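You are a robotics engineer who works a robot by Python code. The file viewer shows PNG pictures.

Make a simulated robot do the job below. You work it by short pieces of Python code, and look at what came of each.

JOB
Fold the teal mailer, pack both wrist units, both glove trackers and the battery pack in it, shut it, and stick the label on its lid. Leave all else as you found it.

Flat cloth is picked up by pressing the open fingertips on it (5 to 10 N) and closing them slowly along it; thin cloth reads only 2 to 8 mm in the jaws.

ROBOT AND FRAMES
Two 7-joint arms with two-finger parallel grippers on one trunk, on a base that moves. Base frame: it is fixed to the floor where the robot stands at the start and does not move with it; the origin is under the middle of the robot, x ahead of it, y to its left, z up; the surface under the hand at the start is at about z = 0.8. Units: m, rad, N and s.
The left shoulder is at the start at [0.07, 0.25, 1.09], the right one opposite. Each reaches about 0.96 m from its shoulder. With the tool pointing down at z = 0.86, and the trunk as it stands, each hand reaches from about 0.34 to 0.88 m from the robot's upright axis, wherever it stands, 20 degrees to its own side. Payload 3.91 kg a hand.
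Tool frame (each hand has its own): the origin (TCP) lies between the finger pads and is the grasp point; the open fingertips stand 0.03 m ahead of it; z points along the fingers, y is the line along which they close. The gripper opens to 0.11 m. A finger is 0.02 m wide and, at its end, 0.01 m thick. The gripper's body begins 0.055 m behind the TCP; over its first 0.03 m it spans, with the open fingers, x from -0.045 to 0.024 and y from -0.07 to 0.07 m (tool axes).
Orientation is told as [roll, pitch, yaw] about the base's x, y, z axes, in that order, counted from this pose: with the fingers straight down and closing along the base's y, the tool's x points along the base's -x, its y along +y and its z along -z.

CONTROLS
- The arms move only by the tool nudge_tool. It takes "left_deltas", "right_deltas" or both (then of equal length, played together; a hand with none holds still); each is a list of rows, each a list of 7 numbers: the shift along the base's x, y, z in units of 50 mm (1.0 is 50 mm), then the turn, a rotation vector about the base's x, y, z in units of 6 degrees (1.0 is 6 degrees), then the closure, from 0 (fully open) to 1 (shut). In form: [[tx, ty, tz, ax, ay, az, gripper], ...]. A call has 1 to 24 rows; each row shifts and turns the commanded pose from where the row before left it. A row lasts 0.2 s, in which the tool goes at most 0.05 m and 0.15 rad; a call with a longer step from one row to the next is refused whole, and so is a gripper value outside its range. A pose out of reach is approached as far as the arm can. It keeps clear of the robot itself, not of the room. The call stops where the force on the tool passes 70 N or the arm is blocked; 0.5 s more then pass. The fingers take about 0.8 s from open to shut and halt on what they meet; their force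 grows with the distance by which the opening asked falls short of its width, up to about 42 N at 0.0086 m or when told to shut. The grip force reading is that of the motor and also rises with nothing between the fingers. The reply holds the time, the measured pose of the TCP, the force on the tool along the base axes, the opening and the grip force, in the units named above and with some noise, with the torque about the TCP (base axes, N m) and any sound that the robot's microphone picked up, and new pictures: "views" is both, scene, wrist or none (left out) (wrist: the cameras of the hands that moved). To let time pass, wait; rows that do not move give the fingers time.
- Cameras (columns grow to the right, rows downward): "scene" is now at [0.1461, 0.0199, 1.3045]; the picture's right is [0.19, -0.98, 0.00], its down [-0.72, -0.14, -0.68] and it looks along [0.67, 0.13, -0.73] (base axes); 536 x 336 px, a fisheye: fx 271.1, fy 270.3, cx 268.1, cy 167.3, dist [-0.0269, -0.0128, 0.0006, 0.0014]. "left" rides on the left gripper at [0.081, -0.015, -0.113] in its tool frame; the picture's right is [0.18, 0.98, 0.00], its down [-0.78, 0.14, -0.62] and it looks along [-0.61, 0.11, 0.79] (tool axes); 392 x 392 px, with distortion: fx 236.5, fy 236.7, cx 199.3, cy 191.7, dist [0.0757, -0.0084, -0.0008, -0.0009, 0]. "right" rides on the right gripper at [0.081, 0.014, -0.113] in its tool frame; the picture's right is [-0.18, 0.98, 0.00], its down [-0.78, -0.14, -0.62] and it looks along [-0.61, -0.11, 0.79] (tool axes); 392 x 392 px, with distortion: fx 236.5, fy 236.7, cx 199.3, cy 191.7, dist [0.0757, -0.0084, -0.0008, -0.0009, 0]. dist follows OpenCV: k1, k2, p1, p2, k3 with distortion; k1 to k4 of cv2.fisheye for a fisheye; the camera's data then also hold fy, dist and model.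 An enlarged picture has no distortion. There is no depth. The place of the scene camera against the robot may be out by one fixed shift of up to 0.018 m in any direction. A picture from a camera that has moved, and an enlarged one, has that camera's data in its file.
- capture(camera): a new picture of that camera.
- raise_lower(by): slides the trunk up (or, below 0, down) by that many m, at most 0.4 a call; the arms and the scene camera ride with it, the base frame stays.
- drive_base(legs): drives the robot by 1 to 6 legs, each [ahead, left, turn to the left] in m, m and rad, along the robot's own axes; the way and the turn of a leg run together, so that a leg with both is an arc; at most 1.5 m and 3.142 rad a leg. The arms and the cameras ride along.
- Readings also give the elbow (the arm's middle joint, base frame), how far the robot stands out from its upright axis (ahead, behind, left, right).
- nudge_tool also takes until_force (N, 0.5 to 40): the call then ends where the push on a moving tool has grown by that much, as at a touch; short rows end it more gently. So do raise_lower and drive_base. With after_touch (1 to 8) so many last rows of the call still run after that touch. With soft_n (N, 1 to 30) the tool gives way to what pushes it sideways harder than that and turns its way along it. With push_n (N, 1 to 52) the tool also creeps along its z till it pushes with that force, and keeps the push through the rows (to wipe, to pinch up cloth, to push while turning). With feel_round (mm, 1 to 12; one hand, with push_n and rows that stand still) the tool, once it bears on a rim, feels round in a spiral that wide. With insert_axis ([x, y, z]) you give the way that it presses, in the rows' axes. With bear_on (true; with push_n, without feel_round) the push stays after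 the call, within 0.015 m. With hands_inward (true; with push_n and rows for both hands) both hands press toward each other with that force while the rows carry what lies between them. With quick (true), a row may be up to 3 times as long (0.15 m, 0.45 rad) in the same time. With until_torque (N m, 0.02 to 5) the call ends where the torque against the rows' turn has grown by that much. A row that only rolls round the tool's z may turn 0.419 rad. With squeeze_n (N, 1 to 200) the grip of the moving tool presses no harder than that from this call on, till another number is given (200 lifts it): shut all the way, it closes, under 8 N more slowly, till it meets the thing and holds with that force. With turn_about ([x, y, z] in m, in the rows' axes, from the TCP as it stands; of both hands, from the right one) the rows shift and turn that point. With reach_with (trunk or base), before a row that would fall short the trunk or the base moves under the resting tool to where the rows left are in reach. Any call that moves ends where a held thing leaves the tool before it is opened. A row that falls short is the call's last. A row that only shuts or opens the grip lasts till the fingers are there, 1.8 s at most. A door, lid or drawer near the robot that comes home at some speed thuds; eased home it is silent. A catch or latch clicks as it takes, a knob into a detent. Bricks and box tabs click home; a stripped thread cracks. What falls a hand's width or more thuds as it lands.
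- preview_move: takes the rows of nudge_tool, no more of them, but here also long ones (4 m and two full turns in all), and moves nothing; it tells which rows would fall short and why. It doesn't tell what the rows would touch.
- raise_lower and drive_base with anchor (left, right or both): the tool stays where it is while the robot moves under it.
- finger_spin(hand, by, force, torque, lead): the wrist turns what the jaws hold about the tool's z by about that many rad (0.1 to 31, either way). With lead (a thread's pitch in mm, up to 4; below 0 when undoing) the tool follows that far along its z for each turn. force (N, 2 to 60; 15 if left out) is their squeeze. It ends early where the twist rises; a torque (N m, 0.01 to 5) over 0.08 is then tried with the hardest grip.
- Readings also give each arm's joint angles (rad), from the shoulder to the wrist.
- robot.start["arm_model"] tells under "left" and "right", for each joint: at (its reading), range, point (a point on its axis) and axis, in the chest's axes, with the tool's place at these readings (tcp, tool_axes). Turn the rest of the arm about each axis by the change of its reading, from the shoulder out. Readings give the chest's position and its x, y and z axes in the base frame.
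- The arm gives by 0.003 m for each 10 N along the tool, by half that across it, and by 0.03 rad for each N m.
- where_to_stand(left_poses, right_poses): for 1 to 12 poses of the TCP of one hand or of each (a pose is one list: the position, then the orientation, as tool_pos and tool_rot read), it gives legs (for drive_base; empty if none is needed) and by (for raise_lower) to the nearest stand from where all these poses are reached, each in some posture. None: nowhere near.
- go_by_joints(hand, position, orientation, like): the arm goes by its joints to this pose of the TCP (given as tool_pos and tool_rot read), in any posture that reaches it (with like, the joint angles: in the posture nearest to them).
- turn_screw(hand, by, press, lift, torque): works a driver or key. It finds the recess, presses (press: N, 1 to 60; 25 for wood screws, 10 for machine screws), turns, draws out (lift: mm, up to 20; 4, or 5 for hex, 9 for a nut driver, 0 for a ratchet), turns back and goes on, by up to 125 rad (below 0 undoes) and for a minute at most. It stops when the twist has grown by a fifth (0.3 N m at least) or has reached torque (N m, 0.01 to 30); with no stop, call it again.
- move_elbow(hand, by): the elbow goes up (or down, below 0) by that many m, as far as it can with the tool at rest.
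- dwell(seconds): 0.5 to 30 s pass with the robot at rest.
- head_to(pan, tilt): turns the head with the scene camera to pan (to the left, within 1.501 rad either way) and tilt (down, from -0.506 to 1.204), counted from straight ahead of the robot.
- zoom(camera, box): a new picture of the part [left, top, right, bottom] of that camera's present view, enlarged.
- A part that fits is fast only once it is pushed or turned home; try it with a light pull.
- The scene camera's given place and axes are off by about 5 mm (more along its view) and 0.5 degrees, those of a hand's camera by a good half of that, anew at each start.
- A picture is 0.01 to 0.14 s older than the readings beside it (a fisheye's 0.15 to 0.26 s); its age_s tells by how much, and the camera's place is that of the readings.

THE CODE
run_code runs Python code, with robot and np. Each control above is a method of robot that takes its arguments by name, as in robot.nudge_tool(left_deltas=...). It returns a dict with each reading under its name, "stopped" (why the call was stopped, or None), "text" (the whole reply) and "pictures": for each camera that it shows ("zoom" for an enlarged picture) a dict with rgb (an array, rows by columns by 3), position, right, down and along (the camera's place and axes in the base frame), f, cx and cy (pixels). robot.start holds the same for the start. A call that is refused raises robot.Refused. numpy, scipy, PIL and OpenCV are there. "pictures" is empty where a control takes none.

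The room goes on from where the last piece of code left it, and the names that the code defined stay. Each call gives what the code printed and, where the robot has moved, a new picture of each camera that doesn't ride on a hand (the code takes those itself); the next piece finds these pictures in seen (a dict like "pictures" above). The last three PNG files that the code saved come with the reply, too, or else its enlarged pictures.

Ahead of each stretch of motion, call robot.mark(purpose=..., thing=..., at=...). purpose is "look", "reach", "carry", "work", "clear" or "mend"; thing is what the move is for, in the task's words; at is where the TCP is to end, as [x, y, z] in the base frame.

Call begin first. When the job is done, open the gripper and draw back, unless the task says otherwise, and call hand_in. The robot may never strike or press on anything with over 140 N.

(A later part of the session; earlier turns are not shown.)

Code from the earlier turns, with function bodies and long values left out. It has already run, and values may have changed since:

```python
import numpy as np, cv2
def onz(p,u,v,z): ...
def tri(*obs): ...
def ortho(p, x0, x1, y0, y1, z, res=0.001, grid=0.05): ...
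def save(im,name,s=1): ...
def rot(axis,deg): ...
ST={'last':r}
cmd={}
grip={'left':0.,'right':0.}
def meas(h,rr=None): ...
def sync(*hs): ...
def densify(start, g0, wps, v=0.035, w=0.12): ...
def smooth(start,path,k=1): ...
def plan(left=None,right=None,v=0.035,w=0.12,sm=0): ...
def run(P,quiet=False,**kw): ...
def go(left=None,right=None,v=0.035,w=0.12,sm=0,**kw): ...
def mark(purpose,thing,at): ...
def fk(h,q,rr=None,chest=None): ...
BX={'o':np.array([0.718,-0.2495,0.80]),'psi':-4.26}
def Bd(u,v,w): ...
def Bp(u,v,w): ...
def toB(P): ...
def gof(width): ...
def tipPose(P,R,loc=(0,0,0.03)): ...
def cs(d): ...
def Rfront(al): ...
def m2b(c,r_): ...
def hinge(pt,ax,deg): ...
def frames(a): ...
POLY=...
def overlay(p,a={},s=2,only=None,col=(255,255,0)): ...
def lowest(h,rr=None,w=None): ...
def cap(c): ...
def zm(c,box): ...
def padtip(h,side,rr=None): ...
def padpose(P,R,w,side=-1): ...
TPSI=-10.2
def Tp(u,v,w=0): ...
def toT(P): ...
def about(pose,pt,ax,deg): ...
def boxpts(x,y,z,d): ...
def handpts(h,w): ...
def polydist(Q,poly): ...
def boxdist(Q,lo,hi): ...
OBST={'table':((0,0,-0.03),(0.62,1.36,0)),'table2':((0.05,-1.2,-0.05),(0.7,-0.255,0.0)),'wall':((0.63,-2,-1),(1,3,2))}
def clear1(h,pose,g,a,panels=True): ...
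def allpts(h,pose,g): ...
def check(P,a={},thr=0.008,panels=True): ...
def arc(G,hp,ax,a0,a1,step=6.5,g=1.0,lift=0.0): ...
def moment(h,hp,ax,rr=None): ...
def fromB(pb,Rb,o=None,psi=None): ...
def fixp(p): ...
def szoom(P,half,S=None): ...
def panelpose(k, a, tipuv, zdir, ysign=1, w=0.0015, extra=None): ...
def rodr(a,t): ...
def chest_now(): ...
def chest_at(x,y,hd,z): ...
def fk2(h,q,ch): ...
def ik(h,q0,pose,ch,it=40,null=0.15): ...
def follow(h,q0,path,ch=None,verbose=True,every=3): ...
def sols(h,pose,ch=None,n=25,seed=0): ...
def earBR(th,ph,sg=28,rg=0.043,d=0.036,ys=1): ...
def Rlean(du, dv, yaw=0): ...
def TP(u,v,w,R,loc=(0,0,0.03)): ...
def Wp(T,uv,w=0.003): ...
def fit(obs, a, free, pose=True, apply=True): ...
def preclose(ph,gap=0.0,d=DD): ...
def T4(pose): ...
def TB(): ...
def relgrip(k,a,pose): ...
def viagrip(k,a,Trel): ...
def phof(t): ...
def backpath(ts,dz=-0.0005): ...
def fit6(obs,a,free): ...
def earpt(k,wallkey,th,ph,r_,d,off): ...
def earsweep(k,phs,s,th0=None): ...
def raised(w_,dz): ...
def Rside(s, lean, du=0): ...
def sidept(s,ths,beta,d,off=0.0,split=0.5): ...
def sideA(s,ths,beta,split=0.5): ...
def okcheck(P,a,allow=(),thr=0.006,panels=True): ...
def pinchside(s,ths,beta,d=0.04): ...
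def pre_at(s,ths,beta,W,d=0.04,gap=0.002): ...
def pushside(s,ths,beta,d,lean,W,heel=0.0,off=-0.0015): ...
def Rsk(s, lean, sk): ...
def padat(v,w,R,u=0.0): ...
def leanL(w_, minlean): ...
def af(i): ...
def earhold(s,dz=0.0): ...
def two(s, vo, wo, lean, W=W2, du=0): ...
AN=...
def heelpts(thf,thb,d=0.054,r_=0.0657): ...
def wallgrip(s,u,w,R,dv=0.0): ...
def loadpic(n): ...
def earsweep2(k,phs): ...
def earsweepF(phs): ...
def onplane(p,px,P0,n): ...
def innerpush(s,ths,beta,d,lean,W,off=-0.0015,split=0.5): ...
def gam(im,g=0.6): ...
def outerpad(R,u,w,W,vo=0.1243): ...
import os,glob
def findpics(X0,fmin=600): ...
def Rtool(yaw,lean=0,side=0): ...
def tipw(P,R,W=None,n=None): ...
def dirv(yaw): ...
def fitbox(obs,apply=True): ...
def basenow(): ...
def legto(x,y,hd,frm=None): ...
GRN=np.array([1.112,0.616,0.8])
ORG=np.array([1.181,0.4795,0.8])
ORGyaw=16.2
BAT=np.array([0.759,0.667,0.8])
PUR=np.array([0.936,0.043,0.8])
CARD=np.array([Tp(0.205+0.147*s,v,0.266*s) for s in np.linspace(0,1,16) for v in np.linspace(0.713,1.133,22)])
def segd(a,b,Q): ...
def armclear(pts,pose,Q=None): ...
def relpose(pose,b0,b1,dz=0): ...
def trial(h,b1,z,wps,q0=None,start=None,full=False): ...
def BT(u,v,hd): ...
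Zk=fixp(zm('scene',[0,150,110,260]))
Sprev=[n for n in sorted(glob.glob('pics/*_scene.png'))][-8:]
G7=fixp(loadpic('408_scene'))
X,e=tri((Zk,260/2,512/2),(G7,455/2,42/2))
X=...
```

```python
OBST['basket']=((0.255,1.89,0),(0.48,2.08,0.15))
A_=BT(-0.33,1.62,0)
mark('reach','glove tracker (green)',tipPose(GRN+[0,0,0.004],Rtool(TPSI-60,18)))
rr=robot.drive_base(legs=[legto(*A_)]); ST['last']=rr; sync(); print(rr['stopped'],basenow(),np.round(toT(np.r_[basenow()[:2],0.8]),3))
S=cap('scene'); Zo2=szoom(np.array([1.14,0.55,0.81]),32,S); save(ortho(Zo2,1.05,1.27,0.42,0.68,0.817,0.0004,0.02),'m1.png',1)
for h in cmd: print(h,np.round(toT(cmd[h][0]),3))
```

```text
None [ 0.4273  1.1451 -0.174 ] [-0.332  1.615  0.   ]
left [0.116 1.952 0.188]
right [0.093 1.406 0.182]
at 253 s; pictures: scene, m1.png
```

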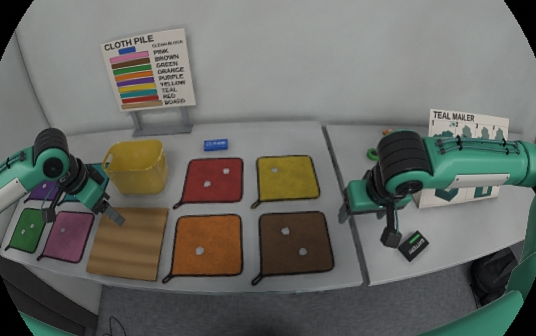

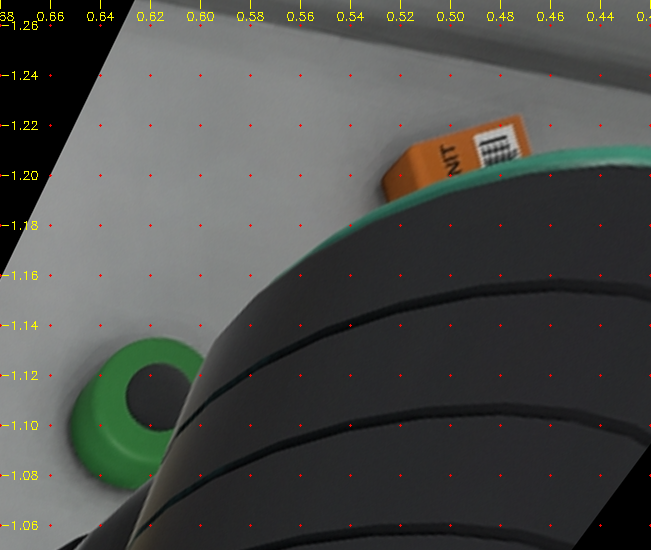

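```python
GRN=np.array([1.111,0.616,0.8])
Rg=Rtool(TPSI-65,17)
B_=BT(-0.32,1.26,-42)
rw=[tipw(Tp(0.30,1.32,0.12),Rtool(TPSI-45,16),0.085),tipw(Tp(0.42,1.24,0.075),Rg,0.085),tipw(GRN+[-0.002,0.01,0.045],Rg,0.085)]
lB=tipw(Tp(0.24,1.34,0.16),Rtool(ORGyaw-45,4,3)); lA=relpose(lB,B_,basenow())
P=plan(left=[lA+(gof(0.075),)],right=rw,v=0.035,w=0.11,sm=1)
o=follow('right',ST['last']['right_joint angles'],P['right'],verbose=False); print('arm clear',np.round([armclear(p_,w_) for (q,e,p_),w_ in zip(o,P['right'])],3),'elbow',np.round(o[-1][2][3],3))
if okcheck(P,AN,thr=0.015):
    rr=run(P,views='wrist'); print(rr['right_elbow'])
    pts=fk2('right',np.array(rr['right_joint angles']),chest_now())[2]; print('clear now',armclear(pts,meas('right')))
    Rr_=rr['pictures']['right']; save(Rr_['rgb'],'r.png',2)
    save(ortho(Rr_,1.05,1.27,0.42,0.68,0.817,0.0004,0.02),'m1.png',1)
```

```text
arm clear [0.299 0.278 0.257 0.237 0.217 0.199 0.181 0.164 0.146 0.129 0.115 0.103
 0.088 0.078 0.07 ] elbow [0.738 0.608 1.128]
left p [0.8577 1.5131 0.9885] err mm [ 0.5  2.1 -1.4] deg [-0.1 -0.1 -0.2] F [-0.1, -0.2, 0.2] T [0.01, 0.01, -0.01] w 0.0756 gf 0.0 q [ 1.42  1.71 -1.47  2.36  1.51 -1.44  1.06]
right p [1.1065 0.6358 0.8729] err mm [-0.3  1.3 -0.8] deg [-0.1  0.3  0.2] F [1.1, -0.6, 0.0] T [0.02, -0.02, 0.03] w 0.0848 gf 0.0 q [ 1.42  0.64 -1.67  1.09  1.25 -1.37  1.66]
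t 256.8 stopped None ["left joints allow a turn about the tool's z of: [4.014, -1.92]", "right joints allow a turn about the tool's z of: [1.396, -4.538]"]
[0.7362, 0.6116, 1.1389]
clear now 0.07201667619559442
at 257 s; pictures: scene, r.png, m1.png
```

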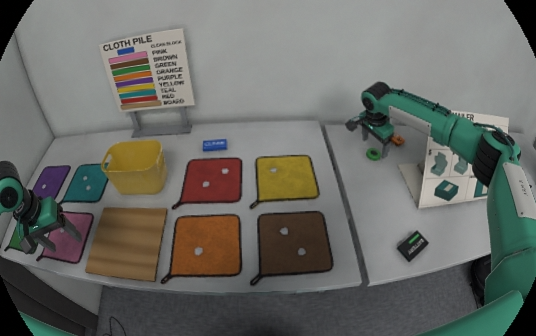

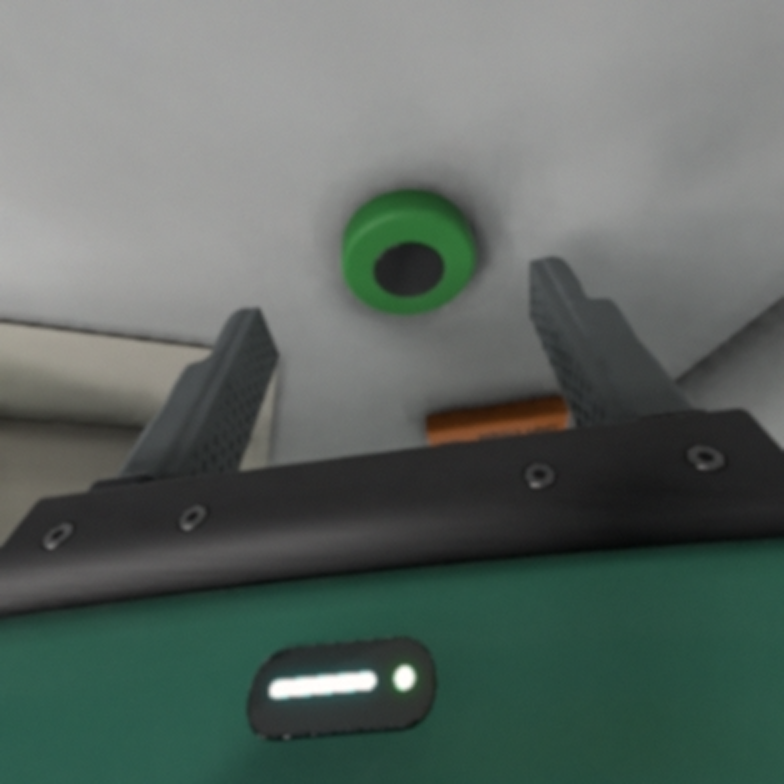

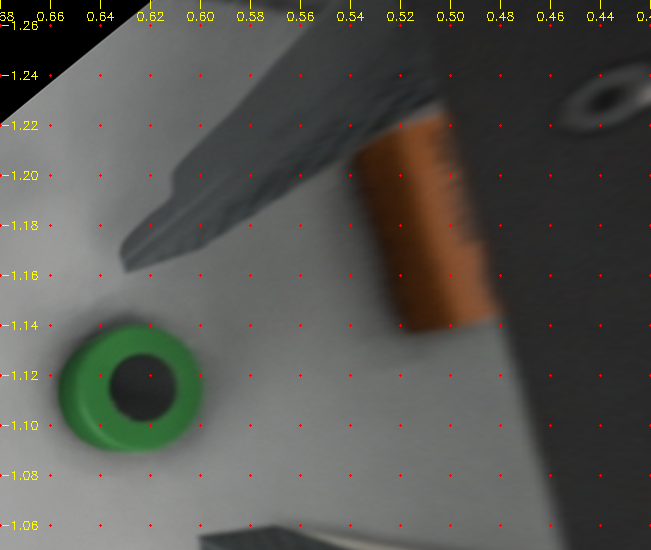

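```python
sync('right','left')
gp=np.array([1.1135,0.618,0.805])
P=plan(right=[tipw(gp+[-0.001,0.003,0.015],Rg,0.085),tipw(gp,Rg,0.085),tipw(gp,Rg,0.0)],v=0.03)
if okcheck(P,AN,thr=0.0015):
    rr=run(P,squeeze_n=22)
    hg={'green':(meas('right')[0]+meas('right')[1]@[0,0,0.03])[2]-0.8}; print(hg)
    if 0.04<rr['right_gripper_width']<0.056:
        rw=[tipw(gp+[-0.008,0.02,0.06],Rg),tipw(Tp(0.30,1.33,0.14),Rtool(TPSI-50,17)),tipw(Tp(0.10,1.38,0.16),Rtool(TPSI-35,17))]
        P=plan(right=rw,v=0.04,sm=1)
        if okcheck(P,AN,thr=0.012):
            mark('carry','glove tracker (green)',tipPose(Bp(-0.035,-0.045,0.008),Rtool(BX['psi']-30,15)))
            rr=run(P,views='wrist'); save(rr['pictures']['right']['rgb'],'r.png',2)
```

```text
right p [1.1107 0.6271 0.8354] err mm [-0.6  0.6  1.7] deg [ 0.1  0.1 -0.2] F [-0.3, -0.1, 0.4] T [0.0, 0.0, 0.0] w 0.0493 gf 20.4 q [ 1.36  0.61 -1.66  1.    1.23 -1.31  1.63]
t 259.5 stopped None ["right joints allow a turn about the tool's z of: [1.396, -4.538]"]
{'green': np.float64(0.006695950082400537)}
right p [0.8031 0.8465 0.9884] err mm [-1.5  2.8 -0.3] deg [-0.1 -0.1 -0.3] F [0.1, 0.0, -0.5] T [0.02, -0.02, 0.03] w 0.0493 gf 19.6 q [ 1.58  0.94 -1.66  2.42  1.25 -1.66  2.09]
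t 262.6 stopped None ["right joints allow a turn about the tool's z of: [0.873, -5.061]"]
at 263 s; pictures: scene, r.png
```

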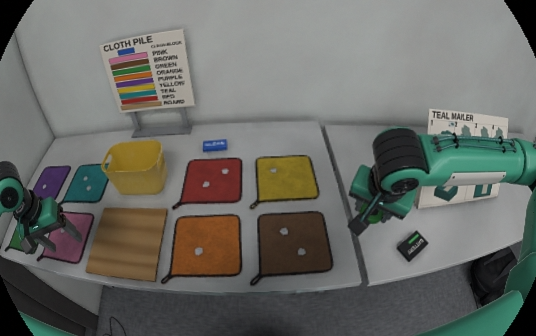

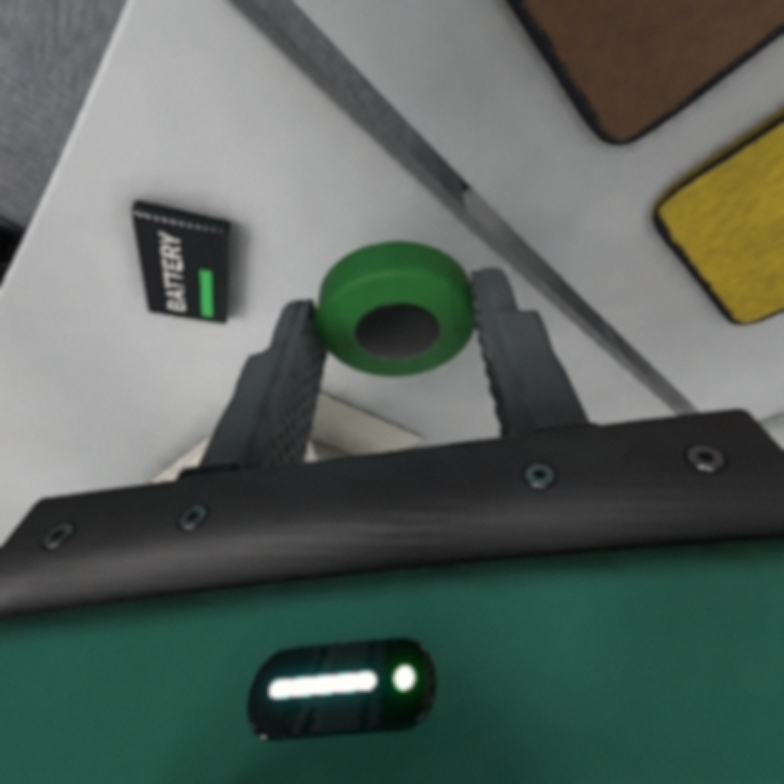

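```python
def sweep(legs,n=14):
    b0=basenow(); b=b0.copy(); rr=ST['last']; worst={}
    arms={h:fk2(h,np.array(rr[h+'_joint angles']),chest_now())[2] for h in cmd}
    for leg in legs:
        for t in np.linspace(0,1,n+1)[1:]:
            th=leg[2]*t; d=rot([0,0,1],np.degrees(b[2]+th/2))@np.array([leg[0]*t,leg[1]*t,0])*np.sinc(th/2/np.pi)
            b1=np.array([b[0]+d[0],b[1]+d[1],b[2]+th])
            worst['backpack']=min(worst.get('backpack',9),segd(np.array([0.37,-0.24,0]),np.array([0.37,-0.5,0]),np.array([[b1[0],b1[1],0]]))-0.29)
            worst['edge']=min(worst.get('edge',9),-toT([b1[0],b1[1],0])[0])
            for h in cmd:
                pose=relpose(cmd[h],b0,b1); pts=np.array([relpose((q,np.eye(3)),b0,b1)[0] for q in arms[h]])
                worst[h+' arm-card']=min(worst.get(h+' arm-card',9),armclear(pts,pose))
                for k,dd in clear1(h,pose,grip[h] if grip[h]<1 else 0.5,AN,True).items():
                    if dd<worst.get(h,(9,))[0]: worst[h]=(round(float(dd),3),k)
        b=b1
    print('end',np.round(b,3),{k:(round(float(v),3) if not isinstance(v,tuple) else v) for k,v in worst.items()}); return worst
sync()
legs=[legto(*B_)]; w_=sweep(legs)
if w_['left'][0]>0.04 and w_['right'][0]>0.04 and w_['left arm-card']>0.05 and w_['right arm-card']>0.05:
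    mark('reach','wrist unit (orange, R)',tipPose(ORG+[0,0,0.004],Rtool(ORGyaw,4,3)))
    rr=robot.drive_base(legs=legs); ST['last']=rr; sync(); print(rr['stopped'],basenow(),np.round(toT(np.r_[basenow()[:2],0.8]),3))
    for h in cmd: print(h,np.round(toT(cmd[h][0]),3),rr[h+'_gripper_width'])
```

```text
end [ 0.376  0.794 -0.911] {'backpack': 0.744, 'edge': 0.293, 'left arm-card': 0.191, 'left': (0.09, ('f+', 'basket')), 'right arm-card': 0.241, 'right': (0.13, ('f+', 'cloth'))}
None [ 0.3803  0.7953 -0.905 ] [-0.316  1.262  0.   ]
left [0.244 1.348 0.189] 0.0756
right [-0.152  0.809  0.189] 0.0493
at 265 s; pictures: scene
```

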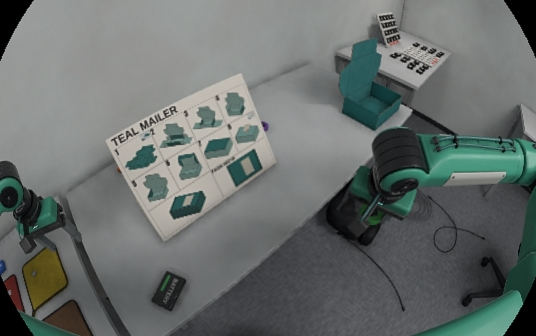

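```python
ORG=np.array([1.181,0.481,0.8])
Ro=Rtool(ORGyaw,4,3)
gp=ORG-0.006*dirv(ORGyaw)+[0,0,0.0045]
lw=[tipw(Tp(0.40,1.28,0.13),Rtool(ORGyaw-22,4,3),0.075),tipw(Tp(0.505,1.18,0.085),Rtool(ORGyaw-4,4,3),0.075),tipw(gp+[0,0.004,0.045],Ro,0.075)]
P=plan(left=lw,v=0.035,w=0.11,sm=1)
full=P['left']+densify(P['left'][-1][:2],P['left'][-1][2],[tipw(gp,Ro,0.075)])
o=follow('left',ST['last']['left_joint angles'],full,verbose=False); print('arm clear',np.round([armclear(p_,w_) for (q,e,p_),w_ in zip(o,full)],3),'elbow',np.round(o[-3][2][3],3))
check({'left':full},AN,thr=0.03)
if okcheck(P,AN,thr=0.012):
    rr=run(P,views='wrist'); print(rr['left_elbow'])
    pts=fk2('left',np.array(rr['left_joint angles']),chest_now())[2]; print('clear now',armclear(pts,meas('left')))
    L=rr['pictures']['left']; save(L['rgb'],'l.png',2)
    save(ortho(L,1.10,1.26,0.40,0.56,0.817,0.0003,0.02),'m1.png',1)
```

```text
arm clear [0.168 0.146 0.125 0.11  0.098 0.087 0.079 0.076 0.08  0.084 0.085 0.074
 0.06  0.056 0.055] elbow [1.01  0.826 1.12 ]
check 15 rows
   ('left', 'cam', 'card_7') [(7, 29)]
   ('left', 'cam', 'card_8') [(7, 23), (8, 21), (9, 29)]
   ('left', 'cam', 'cardrib') [(11, 19), (12, 11), (13, 9), (14, 8)]
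   ('left', 'f+', 'table') [(13, 24), (14, 1)]
   ('left', 'f-', 'table') [(13, 28), (14, 6)]
  BAD ('left', 'cam', 'cardrib') [(12, 11)]
at 265 s; pictures: none, as the robot has not moved
```

```python
OBST.pop('cardrib')
for i in range(6): OBST['cardrib%d'%i]=((0.21+0.147*i/6,0.80,0.266*i/6),(0.40-0.047*i/6,1.05,0.266*(i+1)/6))
lw=[tipw(Tp(0.40,1.29,0.12),Rtool(ORGyaw-30,4,3),0.075),tipw(Tp(0.515,1.19,0.075),Rtool(ORGyaw-15,4,3),0.075),tipw(gp+[0,0.004,0.045],Ro,0.075)]
P=plan(left=lw,v=0.035,w=0.11,sm=1)
full=P['left']+densify(P['left'][-1][:2],P['left'][-1][2],[tipw(gp,Ro,0.075)])
o=follow('left',ST['last']['left_joint angles'],full,verbose=False); print('arm clear',np.round([armclear(p_,w_) for (q,e,p_),w_ in zip(o,full)],3),'elbow',np.round(o[-3][2][3],3))
check({'left':full},AN,thr=0.03)
if okcheck(P,AN,thr=0.02):
    rr=run(P,views='wrist'); print(rr['left_elbow'])
    pts=fk2('left',np.array(rr['left_joint angles']),chest_now())[2]; print('clear now',armclear(pts,meas('left')))
    L=rr['pictures']['left']; save(L['rgb'],'l.png',2)
    save(ortho(L,1.10,1.26,0.40,0.56,0.817,0.0003,0.02),'m1.png',1)
```

```text
arm clear [0.17  0.149 0.132 0.119 0.109 0.099 0.092 0.09  0.094 0.097 0.094 0.077
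 0.06  0.056 0.055] elbow [1.009 0.826 1.119]
check 15 rows
   ('left', 'f+', 'table') [(13, 24), (14, 1)]
   ('left', 'f-', 'table') [(13, 28), (14, 6)]
   ('left', 'cam', 'cardrib2') [(14, 27)]
left p [1.1733 0.4869 0.8757] err mm [ 0.5  2.7 -3.7] deg [0.2 0.2 0.2] F [0.0, -0.1, 0.7] T [-0.01, 0.01, -0.03] w 0.0756 gf 0.1 q [ 1.37  0.78 -1.53  1.09  1.42 -1.36  1.52]
t 268.5 stopped None ["left joints allow a turn about the tool's z of: [4.363, -1.396]"]
[1.0116, 0.8297, 1.1285]
clear now 0.06240777719752574
at 268 s; pictures: scene, l.png, m1.png
```

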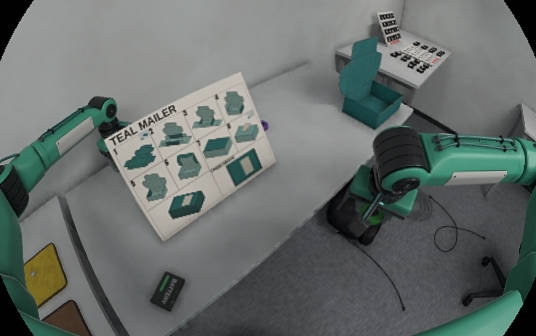

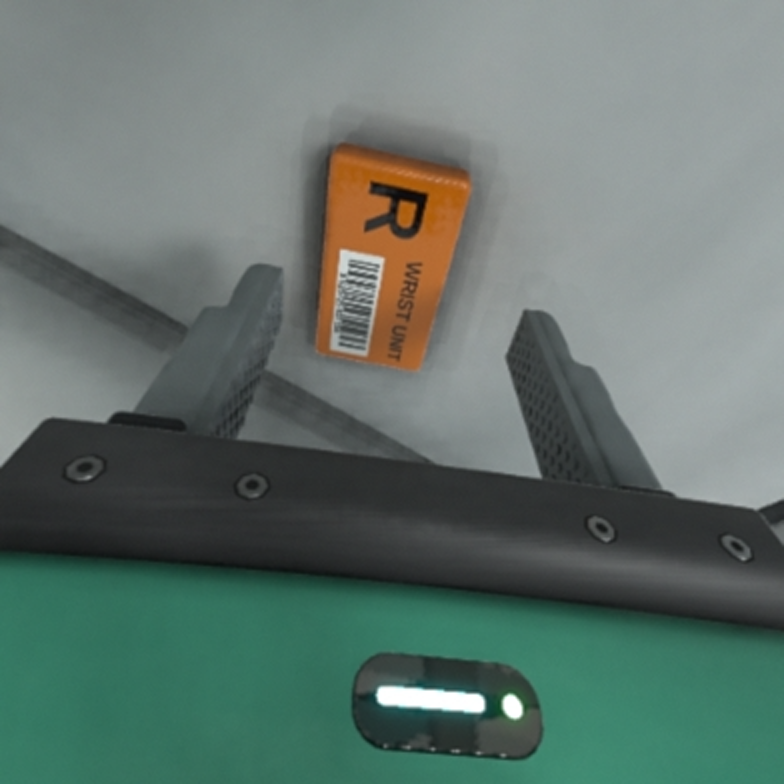

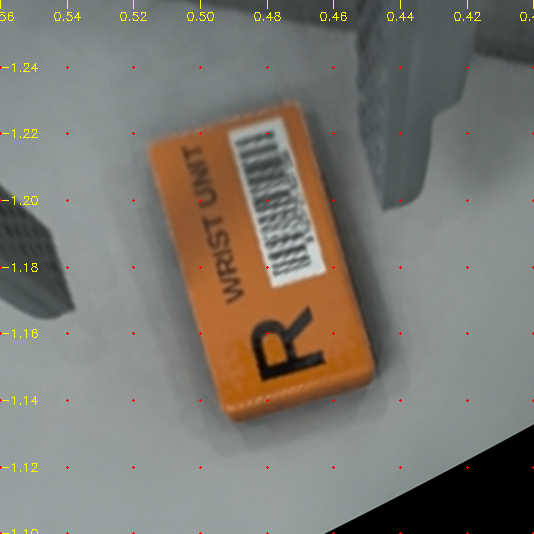

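```python
sync('left')
ORG=np.array([1.1825,0.481,0.8]); Ro=Rtool(16.0,4,3)
gp=ORG-0.006*dirv(16)+[0,0,0.006]
P=plan(left=[tipw(gp+[0,0,0.015],Ro,0.075),tipw(gp,Ro,0.075),tipw(gp,Ro,0.0)],v=0.03)
if okcheck(P,AN,thr=0.0015):
    rr=run(P,squeeze_n=22)
    tp=meas('left')[0]+meas('left')[1]@[0,0,0.03]; hg['orange']=tp[2]-0.8; print(hg,'ahead of tip',(ORG-tp)@dirv(16))
    if 0.04<rr['left_gripper_width']<0.052:
        lw=[tipw(gp+[0,0.008,0.05],Ro),tipw(Tp(0.512,1.19,0.085),Rtool(ORGyaw-15,4,3)),tipw(Tp(0.40,1.30,0.13),Rtool(ORGyaw-32,5,2)),tipw(Tp(0.26,1.41,0.16),Rtool(ORGyaw-55,6,0))]
        P=plan(left=lw,v=0.04,sm=1)
        if okcheck(P,AN,thr=0.012):
            mark('carry','wrist unit (orange, R)',tipPose(Bp(0.024,-0.067,0.008),Rtool(BX['psi'],4)))
            rr=run(P,views='wrist'); save(rr['pictures']['left']['rgb'],'l.png',2)
```

```text
left p [1.1746 0.4791 0.839 ] err mm [ 0.3 -1.2  3.1] deg [-0.3 -0.2 -0.2] F [0.8, 0.4, 0.4] T [-0.04, -0.06, -0.01] w 0.0475 gf 19.4 q [ 1.32  0.75 -1.55  1.03  1.42 -1.28  1.5 ]
t 270.7 stopped None ["left joints allow a turn about the tool's z of: [4.363, -1.571]"]
{'green': np.float64(0.006695950082400537), 'orange': np.float64(0.009129791024956369)} ahead of tip 0.0059619778866215
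left p [0.9696 0.8418 0.9935] err mm [-1.5  1.2  3.7] deg [-0.1  0.  -0.3] F [-0.1, -0.4, -0.6] T [0.02, 0.0, 0.0] w 0.0475 gf 18.9 q [ 1.42  1.89 -1.47  2.36  1.51 -1.42  0.7 ]
t 274.7 stopped None ["left joints allow a turn about the tool's z of: [3.665, -2.269]"]
at 275 s; pictures: scene, l.png
```

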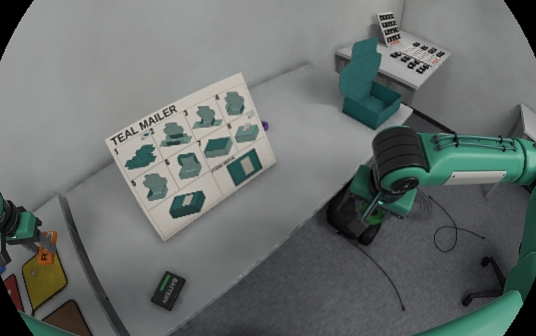

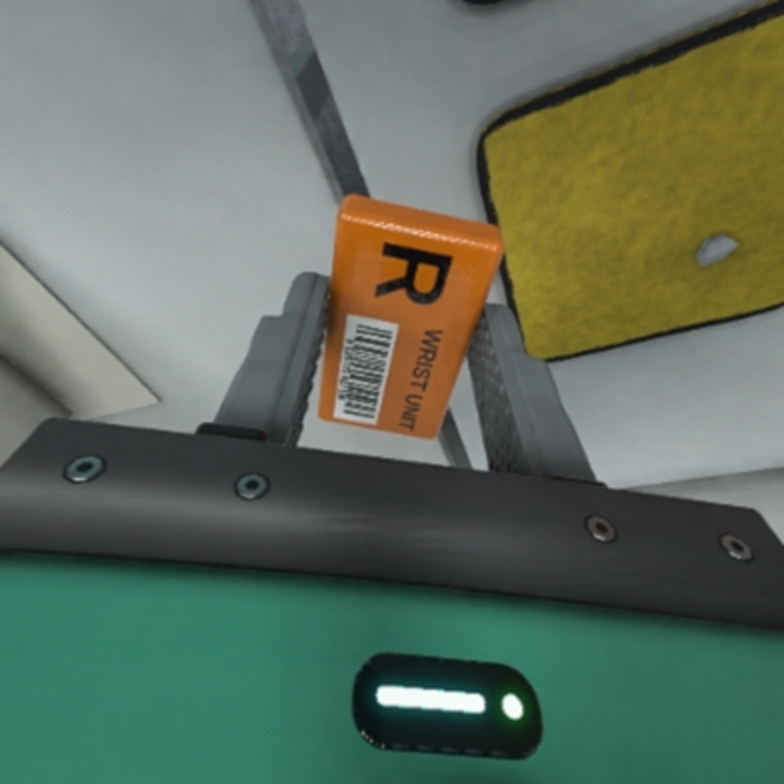

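```python
sync()
C_=BT(-0.325,0.93,3)
legs=[legto(*C_)]; w_=sweep(legs)
if w_['left'][0]>0.04 and w_['right'][0]>0.04 and w_['left arm-card']>0.05 and w_['right arm-card']>0.05:
    mark('carry','glove tracker (green)',tipPose(Bp(-0.035,-0.045,0.008),Rtool(BX['psi']-30,15)))
    rr=robot.drive_base(legs=legs); ST['last']=rr; print(rr['stopped'],basenow(),np.round(toT(np.r_[basenow()[:2],0.8]),3))
    rr=robot.head_to(pan=-0.55,tilt=0.85); ST['last']=rr; sync()
    for h in cmd: print(h,np.round(toT(cmd[h][0]),3),rr[h+'_gripper_width'])
    S=cap('scene'); save(S['rgb'],'scene2.png',2)
```

```text
end [ 0.313  0.47  -0.126] {'backpack': 0.422, 'edge': 0.325, 'left arm-card': 0.262, 'left': (0.136, ('f-', 'cloth')), 'right arm-card': 0.19, 'right': (0.111, ('f+', 'card_3'))}
None [ 0.3099  0.4705 -0.113 ] [-0.328  0.93   0.   ]
left [-0.029  1.439  0.195] 0.0475
right [0.112 0.726 0.188] 0.0493
at 279 s; pictures: scene, scene2.png
```

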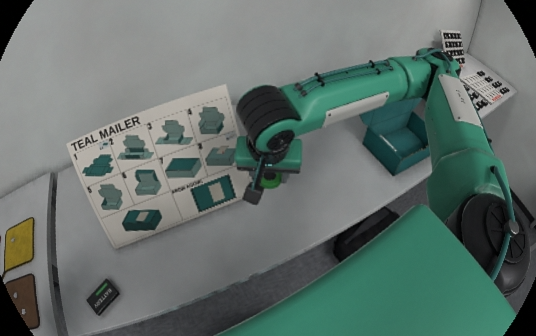

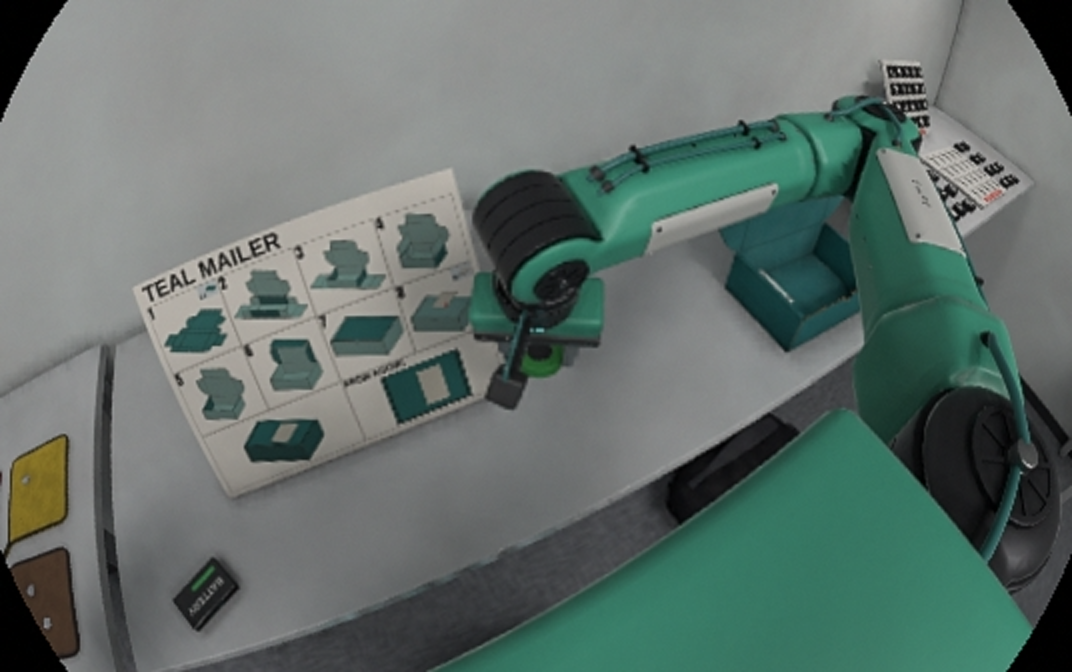

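```python
Rq=Rtool(BX['psi']-15,15)
pg=Bp(-0.035,-0.047,0.0107)
rw=[tipw(Bp(-0.04,0.10,0.135),Rtool(BX['psi']-22,16)),tipw(Bp(-0.035,-0.04,0.115),Rq),tipw(pg+[0,0,0.04],Rq)]
P=plan(right=rw,v=0.045,sm=1)
g_=gof(0.0493); Pc={'right':[(p_,R_,g_) for p_,R_,_ in P['right']]+[tipw(pg,Rq,0.06)]}
check(Pc,AN,thr=0.012)
if okcheck(P,AN,thr=0.008):
    rr=run(P,views='wrist'); Rr_=rr['pictures']['right']; save(np.hstack([cv2.resize(gam(Rr_['rgb']),None,fx=2,fy=2),overlay(Rr_,AN,s=2,only=('base','front','back','iR','iL'))]),'r.png',1)
    S=cap('scene'); Z=szoom(Bp(0,0,0.05),40,S); save(np.hstack([gam(Z['rgb']),overlay(Z,AN,s=1,only=('base','front','back','sR','sL'))]),'z.png',1)
```

```text
check 17 rows
   ('right', 'f+', 'base') [(16, 6)]
   ('right', 'f+', 'table') [(16, 8)]
   ('right', 'f-', 'base') [(16, 6)]
   ('right', 'f-', 'front') [(16, 5)]
   ('right', 'f-', 'table') [(16, 8)]
   ('right', 'body', 'front') [(16, 11)]
right p [ 0.583  -0.3758  0.8812] err mm [1.  0.2 1.5] deg [-0.1  0.1  0.1] F [-0.3, -0.5, 0.2] T [0.05, -0.01, 0.01] w 0.0493 gf 20.3 q [ 1.53  1.8  -1.87  1.44  1.63 -0.97 -0.03]
t 282.9 stopped None ["right joints allow a turn about the tool's z of: [2.967, -2.967]"]
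at 283 s; pictures: scene, r.png, z.png
```

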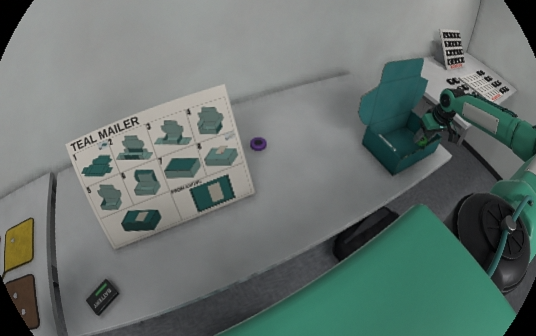

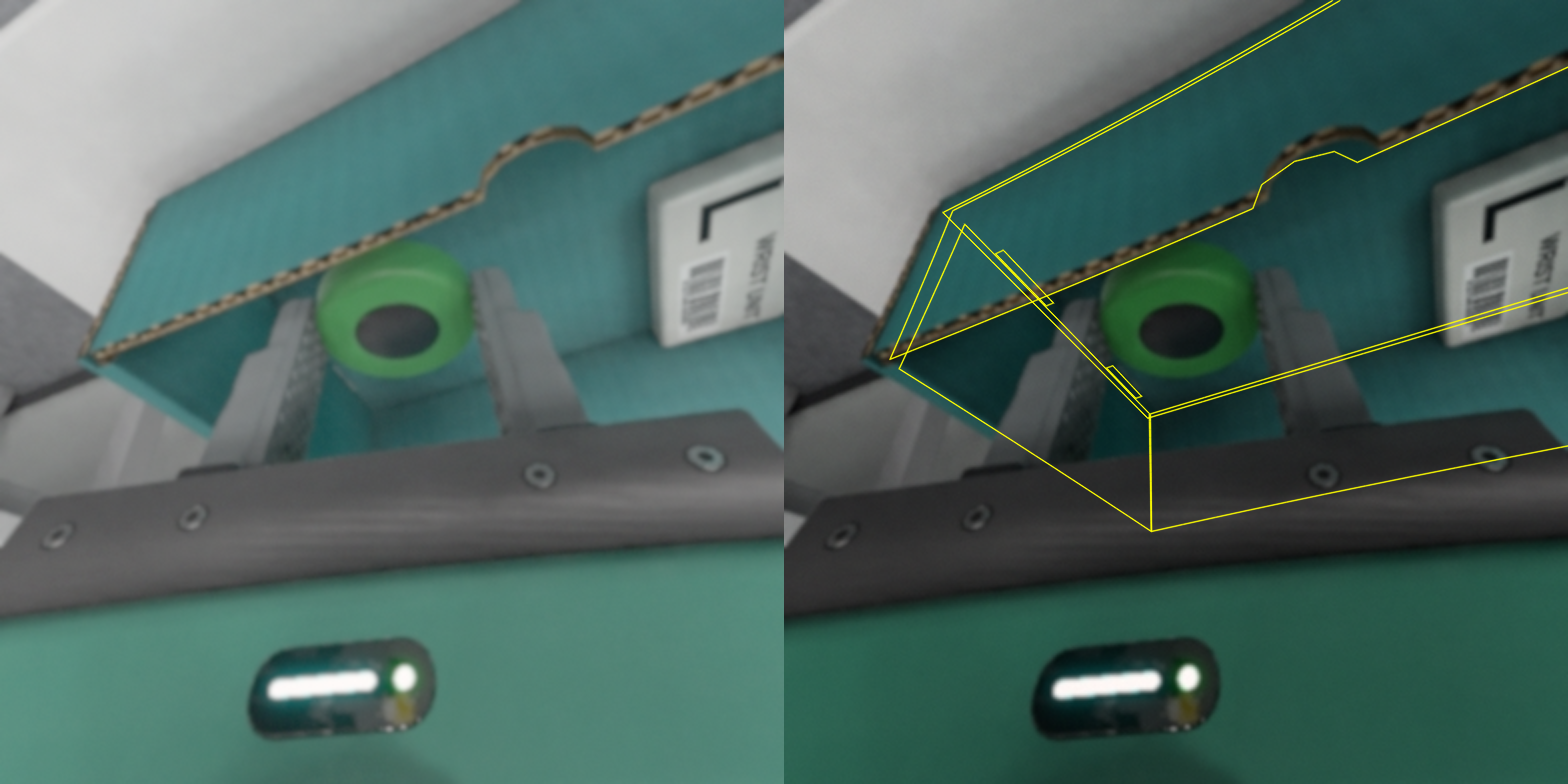

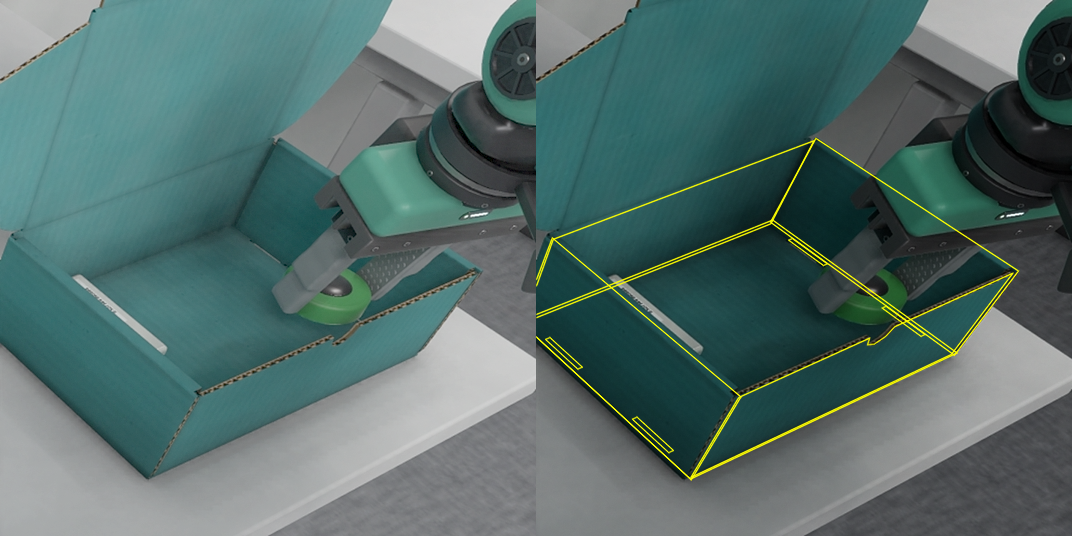

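```python
sync('right')
def lidpts(a):
    F=frames(a); out=[]
    for k in ('lid','tuck','dL','dR'):
        pl_=np.array(POLY[k]); 
        for i in range(len(pl_)):
            for t in np.linspace(0,1,5)[:-1]: out.append(Wp(F[k],pl_[i]*(1-t)+pl_[(i+1)%len(pl_)]*t))
    return np.array(out)
Zp=szoom(PUR+[0,0,0.01],12,S); save(ortho(Zp,0.89,0.99,-0.004,0.096,0.816,0.0003,0.02),'a.png',1)
Rq=Rtool(BX['psi']-7,15); pg=Bp(-0.034,-0.047,0.0102)
P=plan(right=[tipw(pg+[0,0,0.012],Rq),tipw(pg,Rq),tipw(pg,Rq)],v=0.03)
if okcheck(P,AN,thr=0.003):
    rr=run(P); print('tip',np.round(toB(meas('right')[0]+meas('right')[1]@[0,0,0.03]),4))
    Ru=Rtool(TPSI+40,15)
    rw=[tipw(pg,Rq,0.061,2),tipw(Bp(-0.036,-0.045,0.07),Rq,0.061),tipw(Bp(-0.04,-0.02,0.125),Rq,0.065),tipw(Tp(0.13,0.45,0.13),Rtool(TPSI+15,15),0.08),tipw(Tp(0.31,0.575,0.08),Rtool(TPSI+35,15),0.082),tipw(PUR-0.008*dirv(TPSI+40)+[0,0,0.045],Ru,0.082)]
    PR=densify(cmd['right'],grip['right'],rw,0.042,0.12); PR=PR[:2]+smooth(PR[1][:2],PR[2:],1); P={'right':PR}
    o=follow('right',rr['right_joint angles'],PR,verbose=False); Q=np.vstack([CARD,lidpts(AN)]); cl=[armclear(p_,w_,Q) for (q,e,p_),w_ in zip(o,PR)]; print('arm clear',np.round(cl,3))
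    check(P,AN,thr=0.02)
    if min(cl)>0.03 and okcheck(P,AN,thr=0.003,allow=(('f+','trkP'),('f-','trkP'))):
        mark('reach','glove tracker (purple)',tipPose(PUR+[0,0,0.005],Ru))
        rr=run(P,views='wrist'); Rr_=rr['pictures']['right']; save(Rr_['rgb'],'r.png',2)
        save(np.hstack([ortho(Zp,0.89,0.99,-0.004,0.096,0.816,0.0003,0.02),ortho(Rr_,0.89,0.99,-0.004,0.096,0.816,0.0003,0.02)]),'a.png',1)
```

```text
right p [ 0.5822 -0.3774  0.8387] err mm [-0.4 -0.2 -0.5] deg [-0.1 -0.2  0.2] F [-0.2, -0.7, -0.2] T [-0.04, -0.08, 0.04] w 0.0493 gf 20.4 q [ 1.5   1.75 -1.97  1.37  1.76 -0.85 -0.25]
t 283.9 stopped None ["right joints allow a turn about the tool's z of: [3.142, -2.618]"]
tip [-0.0342 -0.0473  0.0098]
arm clear [0.107 0.107 0.103 0.097 0.098 0.099 0.099 0.093 0.085 0.083 0.085 0.087
 0.089 0.083 0.078 0.083 0.097 0.117 0.106 0.082 0.065]
check 21 rows
   ('right', 'f+', 'base') [(0, 6), (1, 6)]
   ('right', 'f+', 'front') [(0, 18), (1, 20)]
   ('right', 'f+', 'table') [(0, 8), (1, 8)]
   ('right', 'f-', 'base') [(0, 6), (1, 6)]
   ('right', 'f-', 'front') [(0, 13), (1, 11), (2, 18)]
   ('right', 'f-', 'table') [(0, 8), (1, 8)]
   ('right', 'body', 'front') [(0, 10), (1, 10)]
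   ('right', 'body', 'eFR') [(0, 17), (1, 17)]
   ('right', 'body', 'sR') [(0, 15), (1, 15)]
   ('right', 'body', 'tR') [(0, 11), (1, 11)]
   ('right', 'body', 'iR') [(0, 11), (1, 11)]
right p [0.9198 0.0356 0.875 ] err mm [-2.5  0.4  1. ] deg [-0.1  0.1  0.3] F [0.5, -0.3, -0.1] T [0.0, 0.0, 0.0] w 0.0819 gf 0.0 q [ 1.48  0.99 -1.77  1.57  1.53 -1.03 -0.05]
t 289.6 stopped None ["right joints allow a turn about the tool's z of: [2.967, -2.967]"]
at 290 s; pictures: scene, r.png, a.png
```

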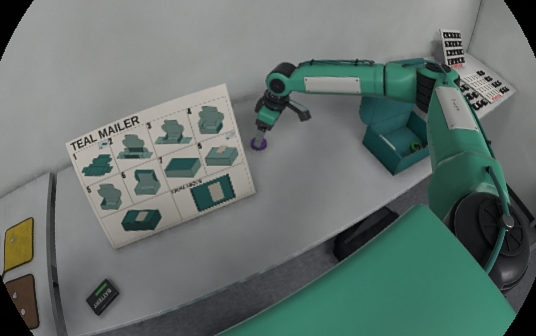

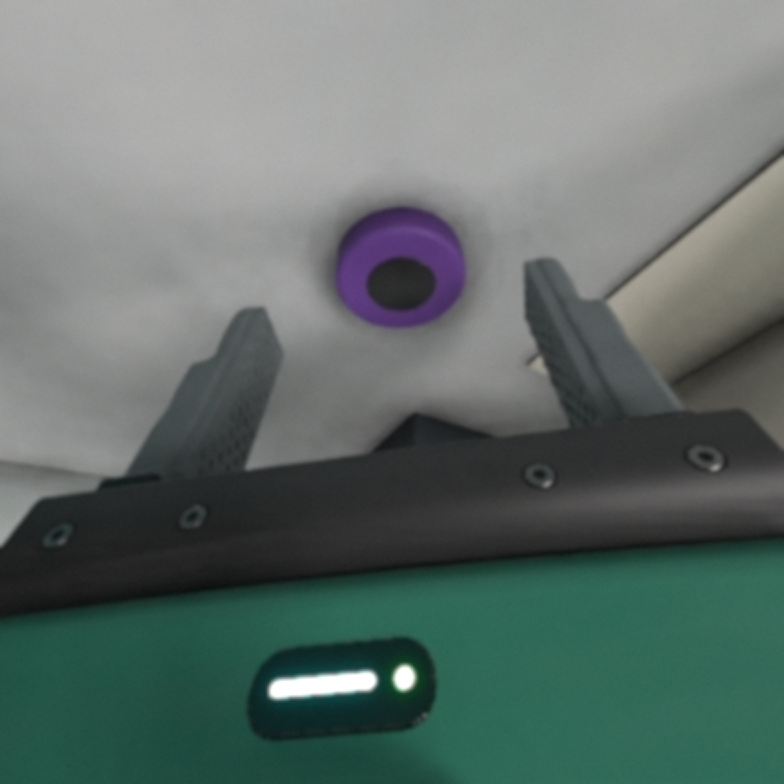

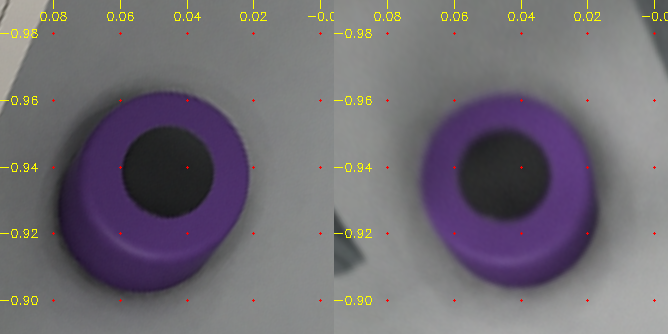

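```python
sync('right'); OBST.pop('trkP')
PUR=np.array([0.938,0.0455,0.8]); gp=PUR+0.001*dirv(TPSI+40)+[0,0,0.0045]
P=plan(right=[tipw(gp+[-0.002,-0.001,0.015],Ru,0.082),tipw(gp,Ru,0.082),tipw(gp,Ru,0.0)],v=0.03)
if okcheck(P,AN,thr=0.0015):
    rr=run(P,squeeze_n=22)
    tp=meas('right')[0]+meas('right')[1]@[0,0,0.03]; hg['purple']=tp[2]-0.8; print(hg,'ahead of tip',(PUR-tp)@dirv(TPSI+40))
    if 0.04<rr['right_gripper_width']<0.056:
        Rq=Rtool(BX['psi'],15); pg=Bp(-0.039,0.048,0.003+hg['purple']+0.0008)
        rw=[tipw(gp+[-0.02,-0.01,0.055],Ru),tipw(Tp(0.16,0.47,0.125),Rtool(TPSI+15,15)),tipw(Bp(-0.04,0.075,0.12),Rq),tipw(pg+[0,0,0.075],Rq),tipw(pg+[0,0,0.035],Rq)]
        P=plan(right=rw,v=0.042,sm=1)
        o=follow('right',rr['right_joint angles'],P['right'],verbose=False); cl=[armclear(p_,w_,Q) for (q,e,p_),w_ in zip(o,P['right'])]; print('arm clear',np.round(min(cl),3))
        Pc={'right':[(p_,R_,gof(0.0493)) for p_,R_,_ in P['right']]+[tipw(pg,Rq,0.06)]}; check(Pc,AN,thr=0.015)
        if min(cl)>0.03 and okcheck(P,AN,thr=0.008):
            mark('carry','glove tracker (purple)',tipPose(pg,Rq))
            rr=run(P,views='wrist'); Rr_=rr['pictures']['right']; save(gam(Rr_['rgb']),'r.png',2)
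            S=cap('scene'); Z=szoom(Bp(0,0,0.05),40,S); save(gam(Z['rgb']),'z.png',1)
```

```text
right p [0.9338 0.0427 0.8327] err mm [ 1.7  0.6 -0.8] deg [ 0.2  0.3 -0.3] F [0.1, 0.0, 0.4] T [0.0, -0.03, 0.0] w 0.05 gf 14.4 q [ 1.4   0.92 -1.76  1.49  1.51 -0.98 -0.05]
t 291.8 stopped None ["right joints allow a turn about the tool's z of: [2.967, -2.793]"]
{'green': np.float64(0.006695950082400537), 'orange': np.float64(0.009129791024956369), 'purple': np.float64(0.003700965228252251)} ahead of tip -0.002647955848002138
arm clear 0.065
check 18 rows
   ('right', 'f+', 'base') [(17, 3)]
   ('right', 'f+', 'front') [(17, 11)]
   ('right', 'f+', 'table') [(17, 5)]
   ('right', 'f-', 'base') [(17, 3)]
   ('right', 'f-', 'front') [(17, 11)]
   ('right', 'f-', 'table') [(17, 5)]
   ('right', 'body', 'front') [(17, 9)]
   ('right', 'body', 'eFL') [(17, 11)]
   ('right', 'body', 'sL') [(17, 8)]
   ('right', 'body', 'tL') [(17, 7)]
   ('right', 'body', 'iL') [(17, 7)]
right p [ 0.5999 -0.2832  0.8705] err mm [ 3.9  0.8 -1. ] deg [ 0.1 -0.3 -0. ] F [0.3, -0.2, -0.4] T [0.02, 0.0, 0.0] w 0.0495 gf 20.3 q [ 1.51  1.84 -1.88  1.7   1.56 -0.94 -0.07]
t 296.3 stopped None ["right joints allow a turn about the tool's z of: [2.967, -2.793]"]
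at 296 s; pictures: scene, r.png, z.png
```

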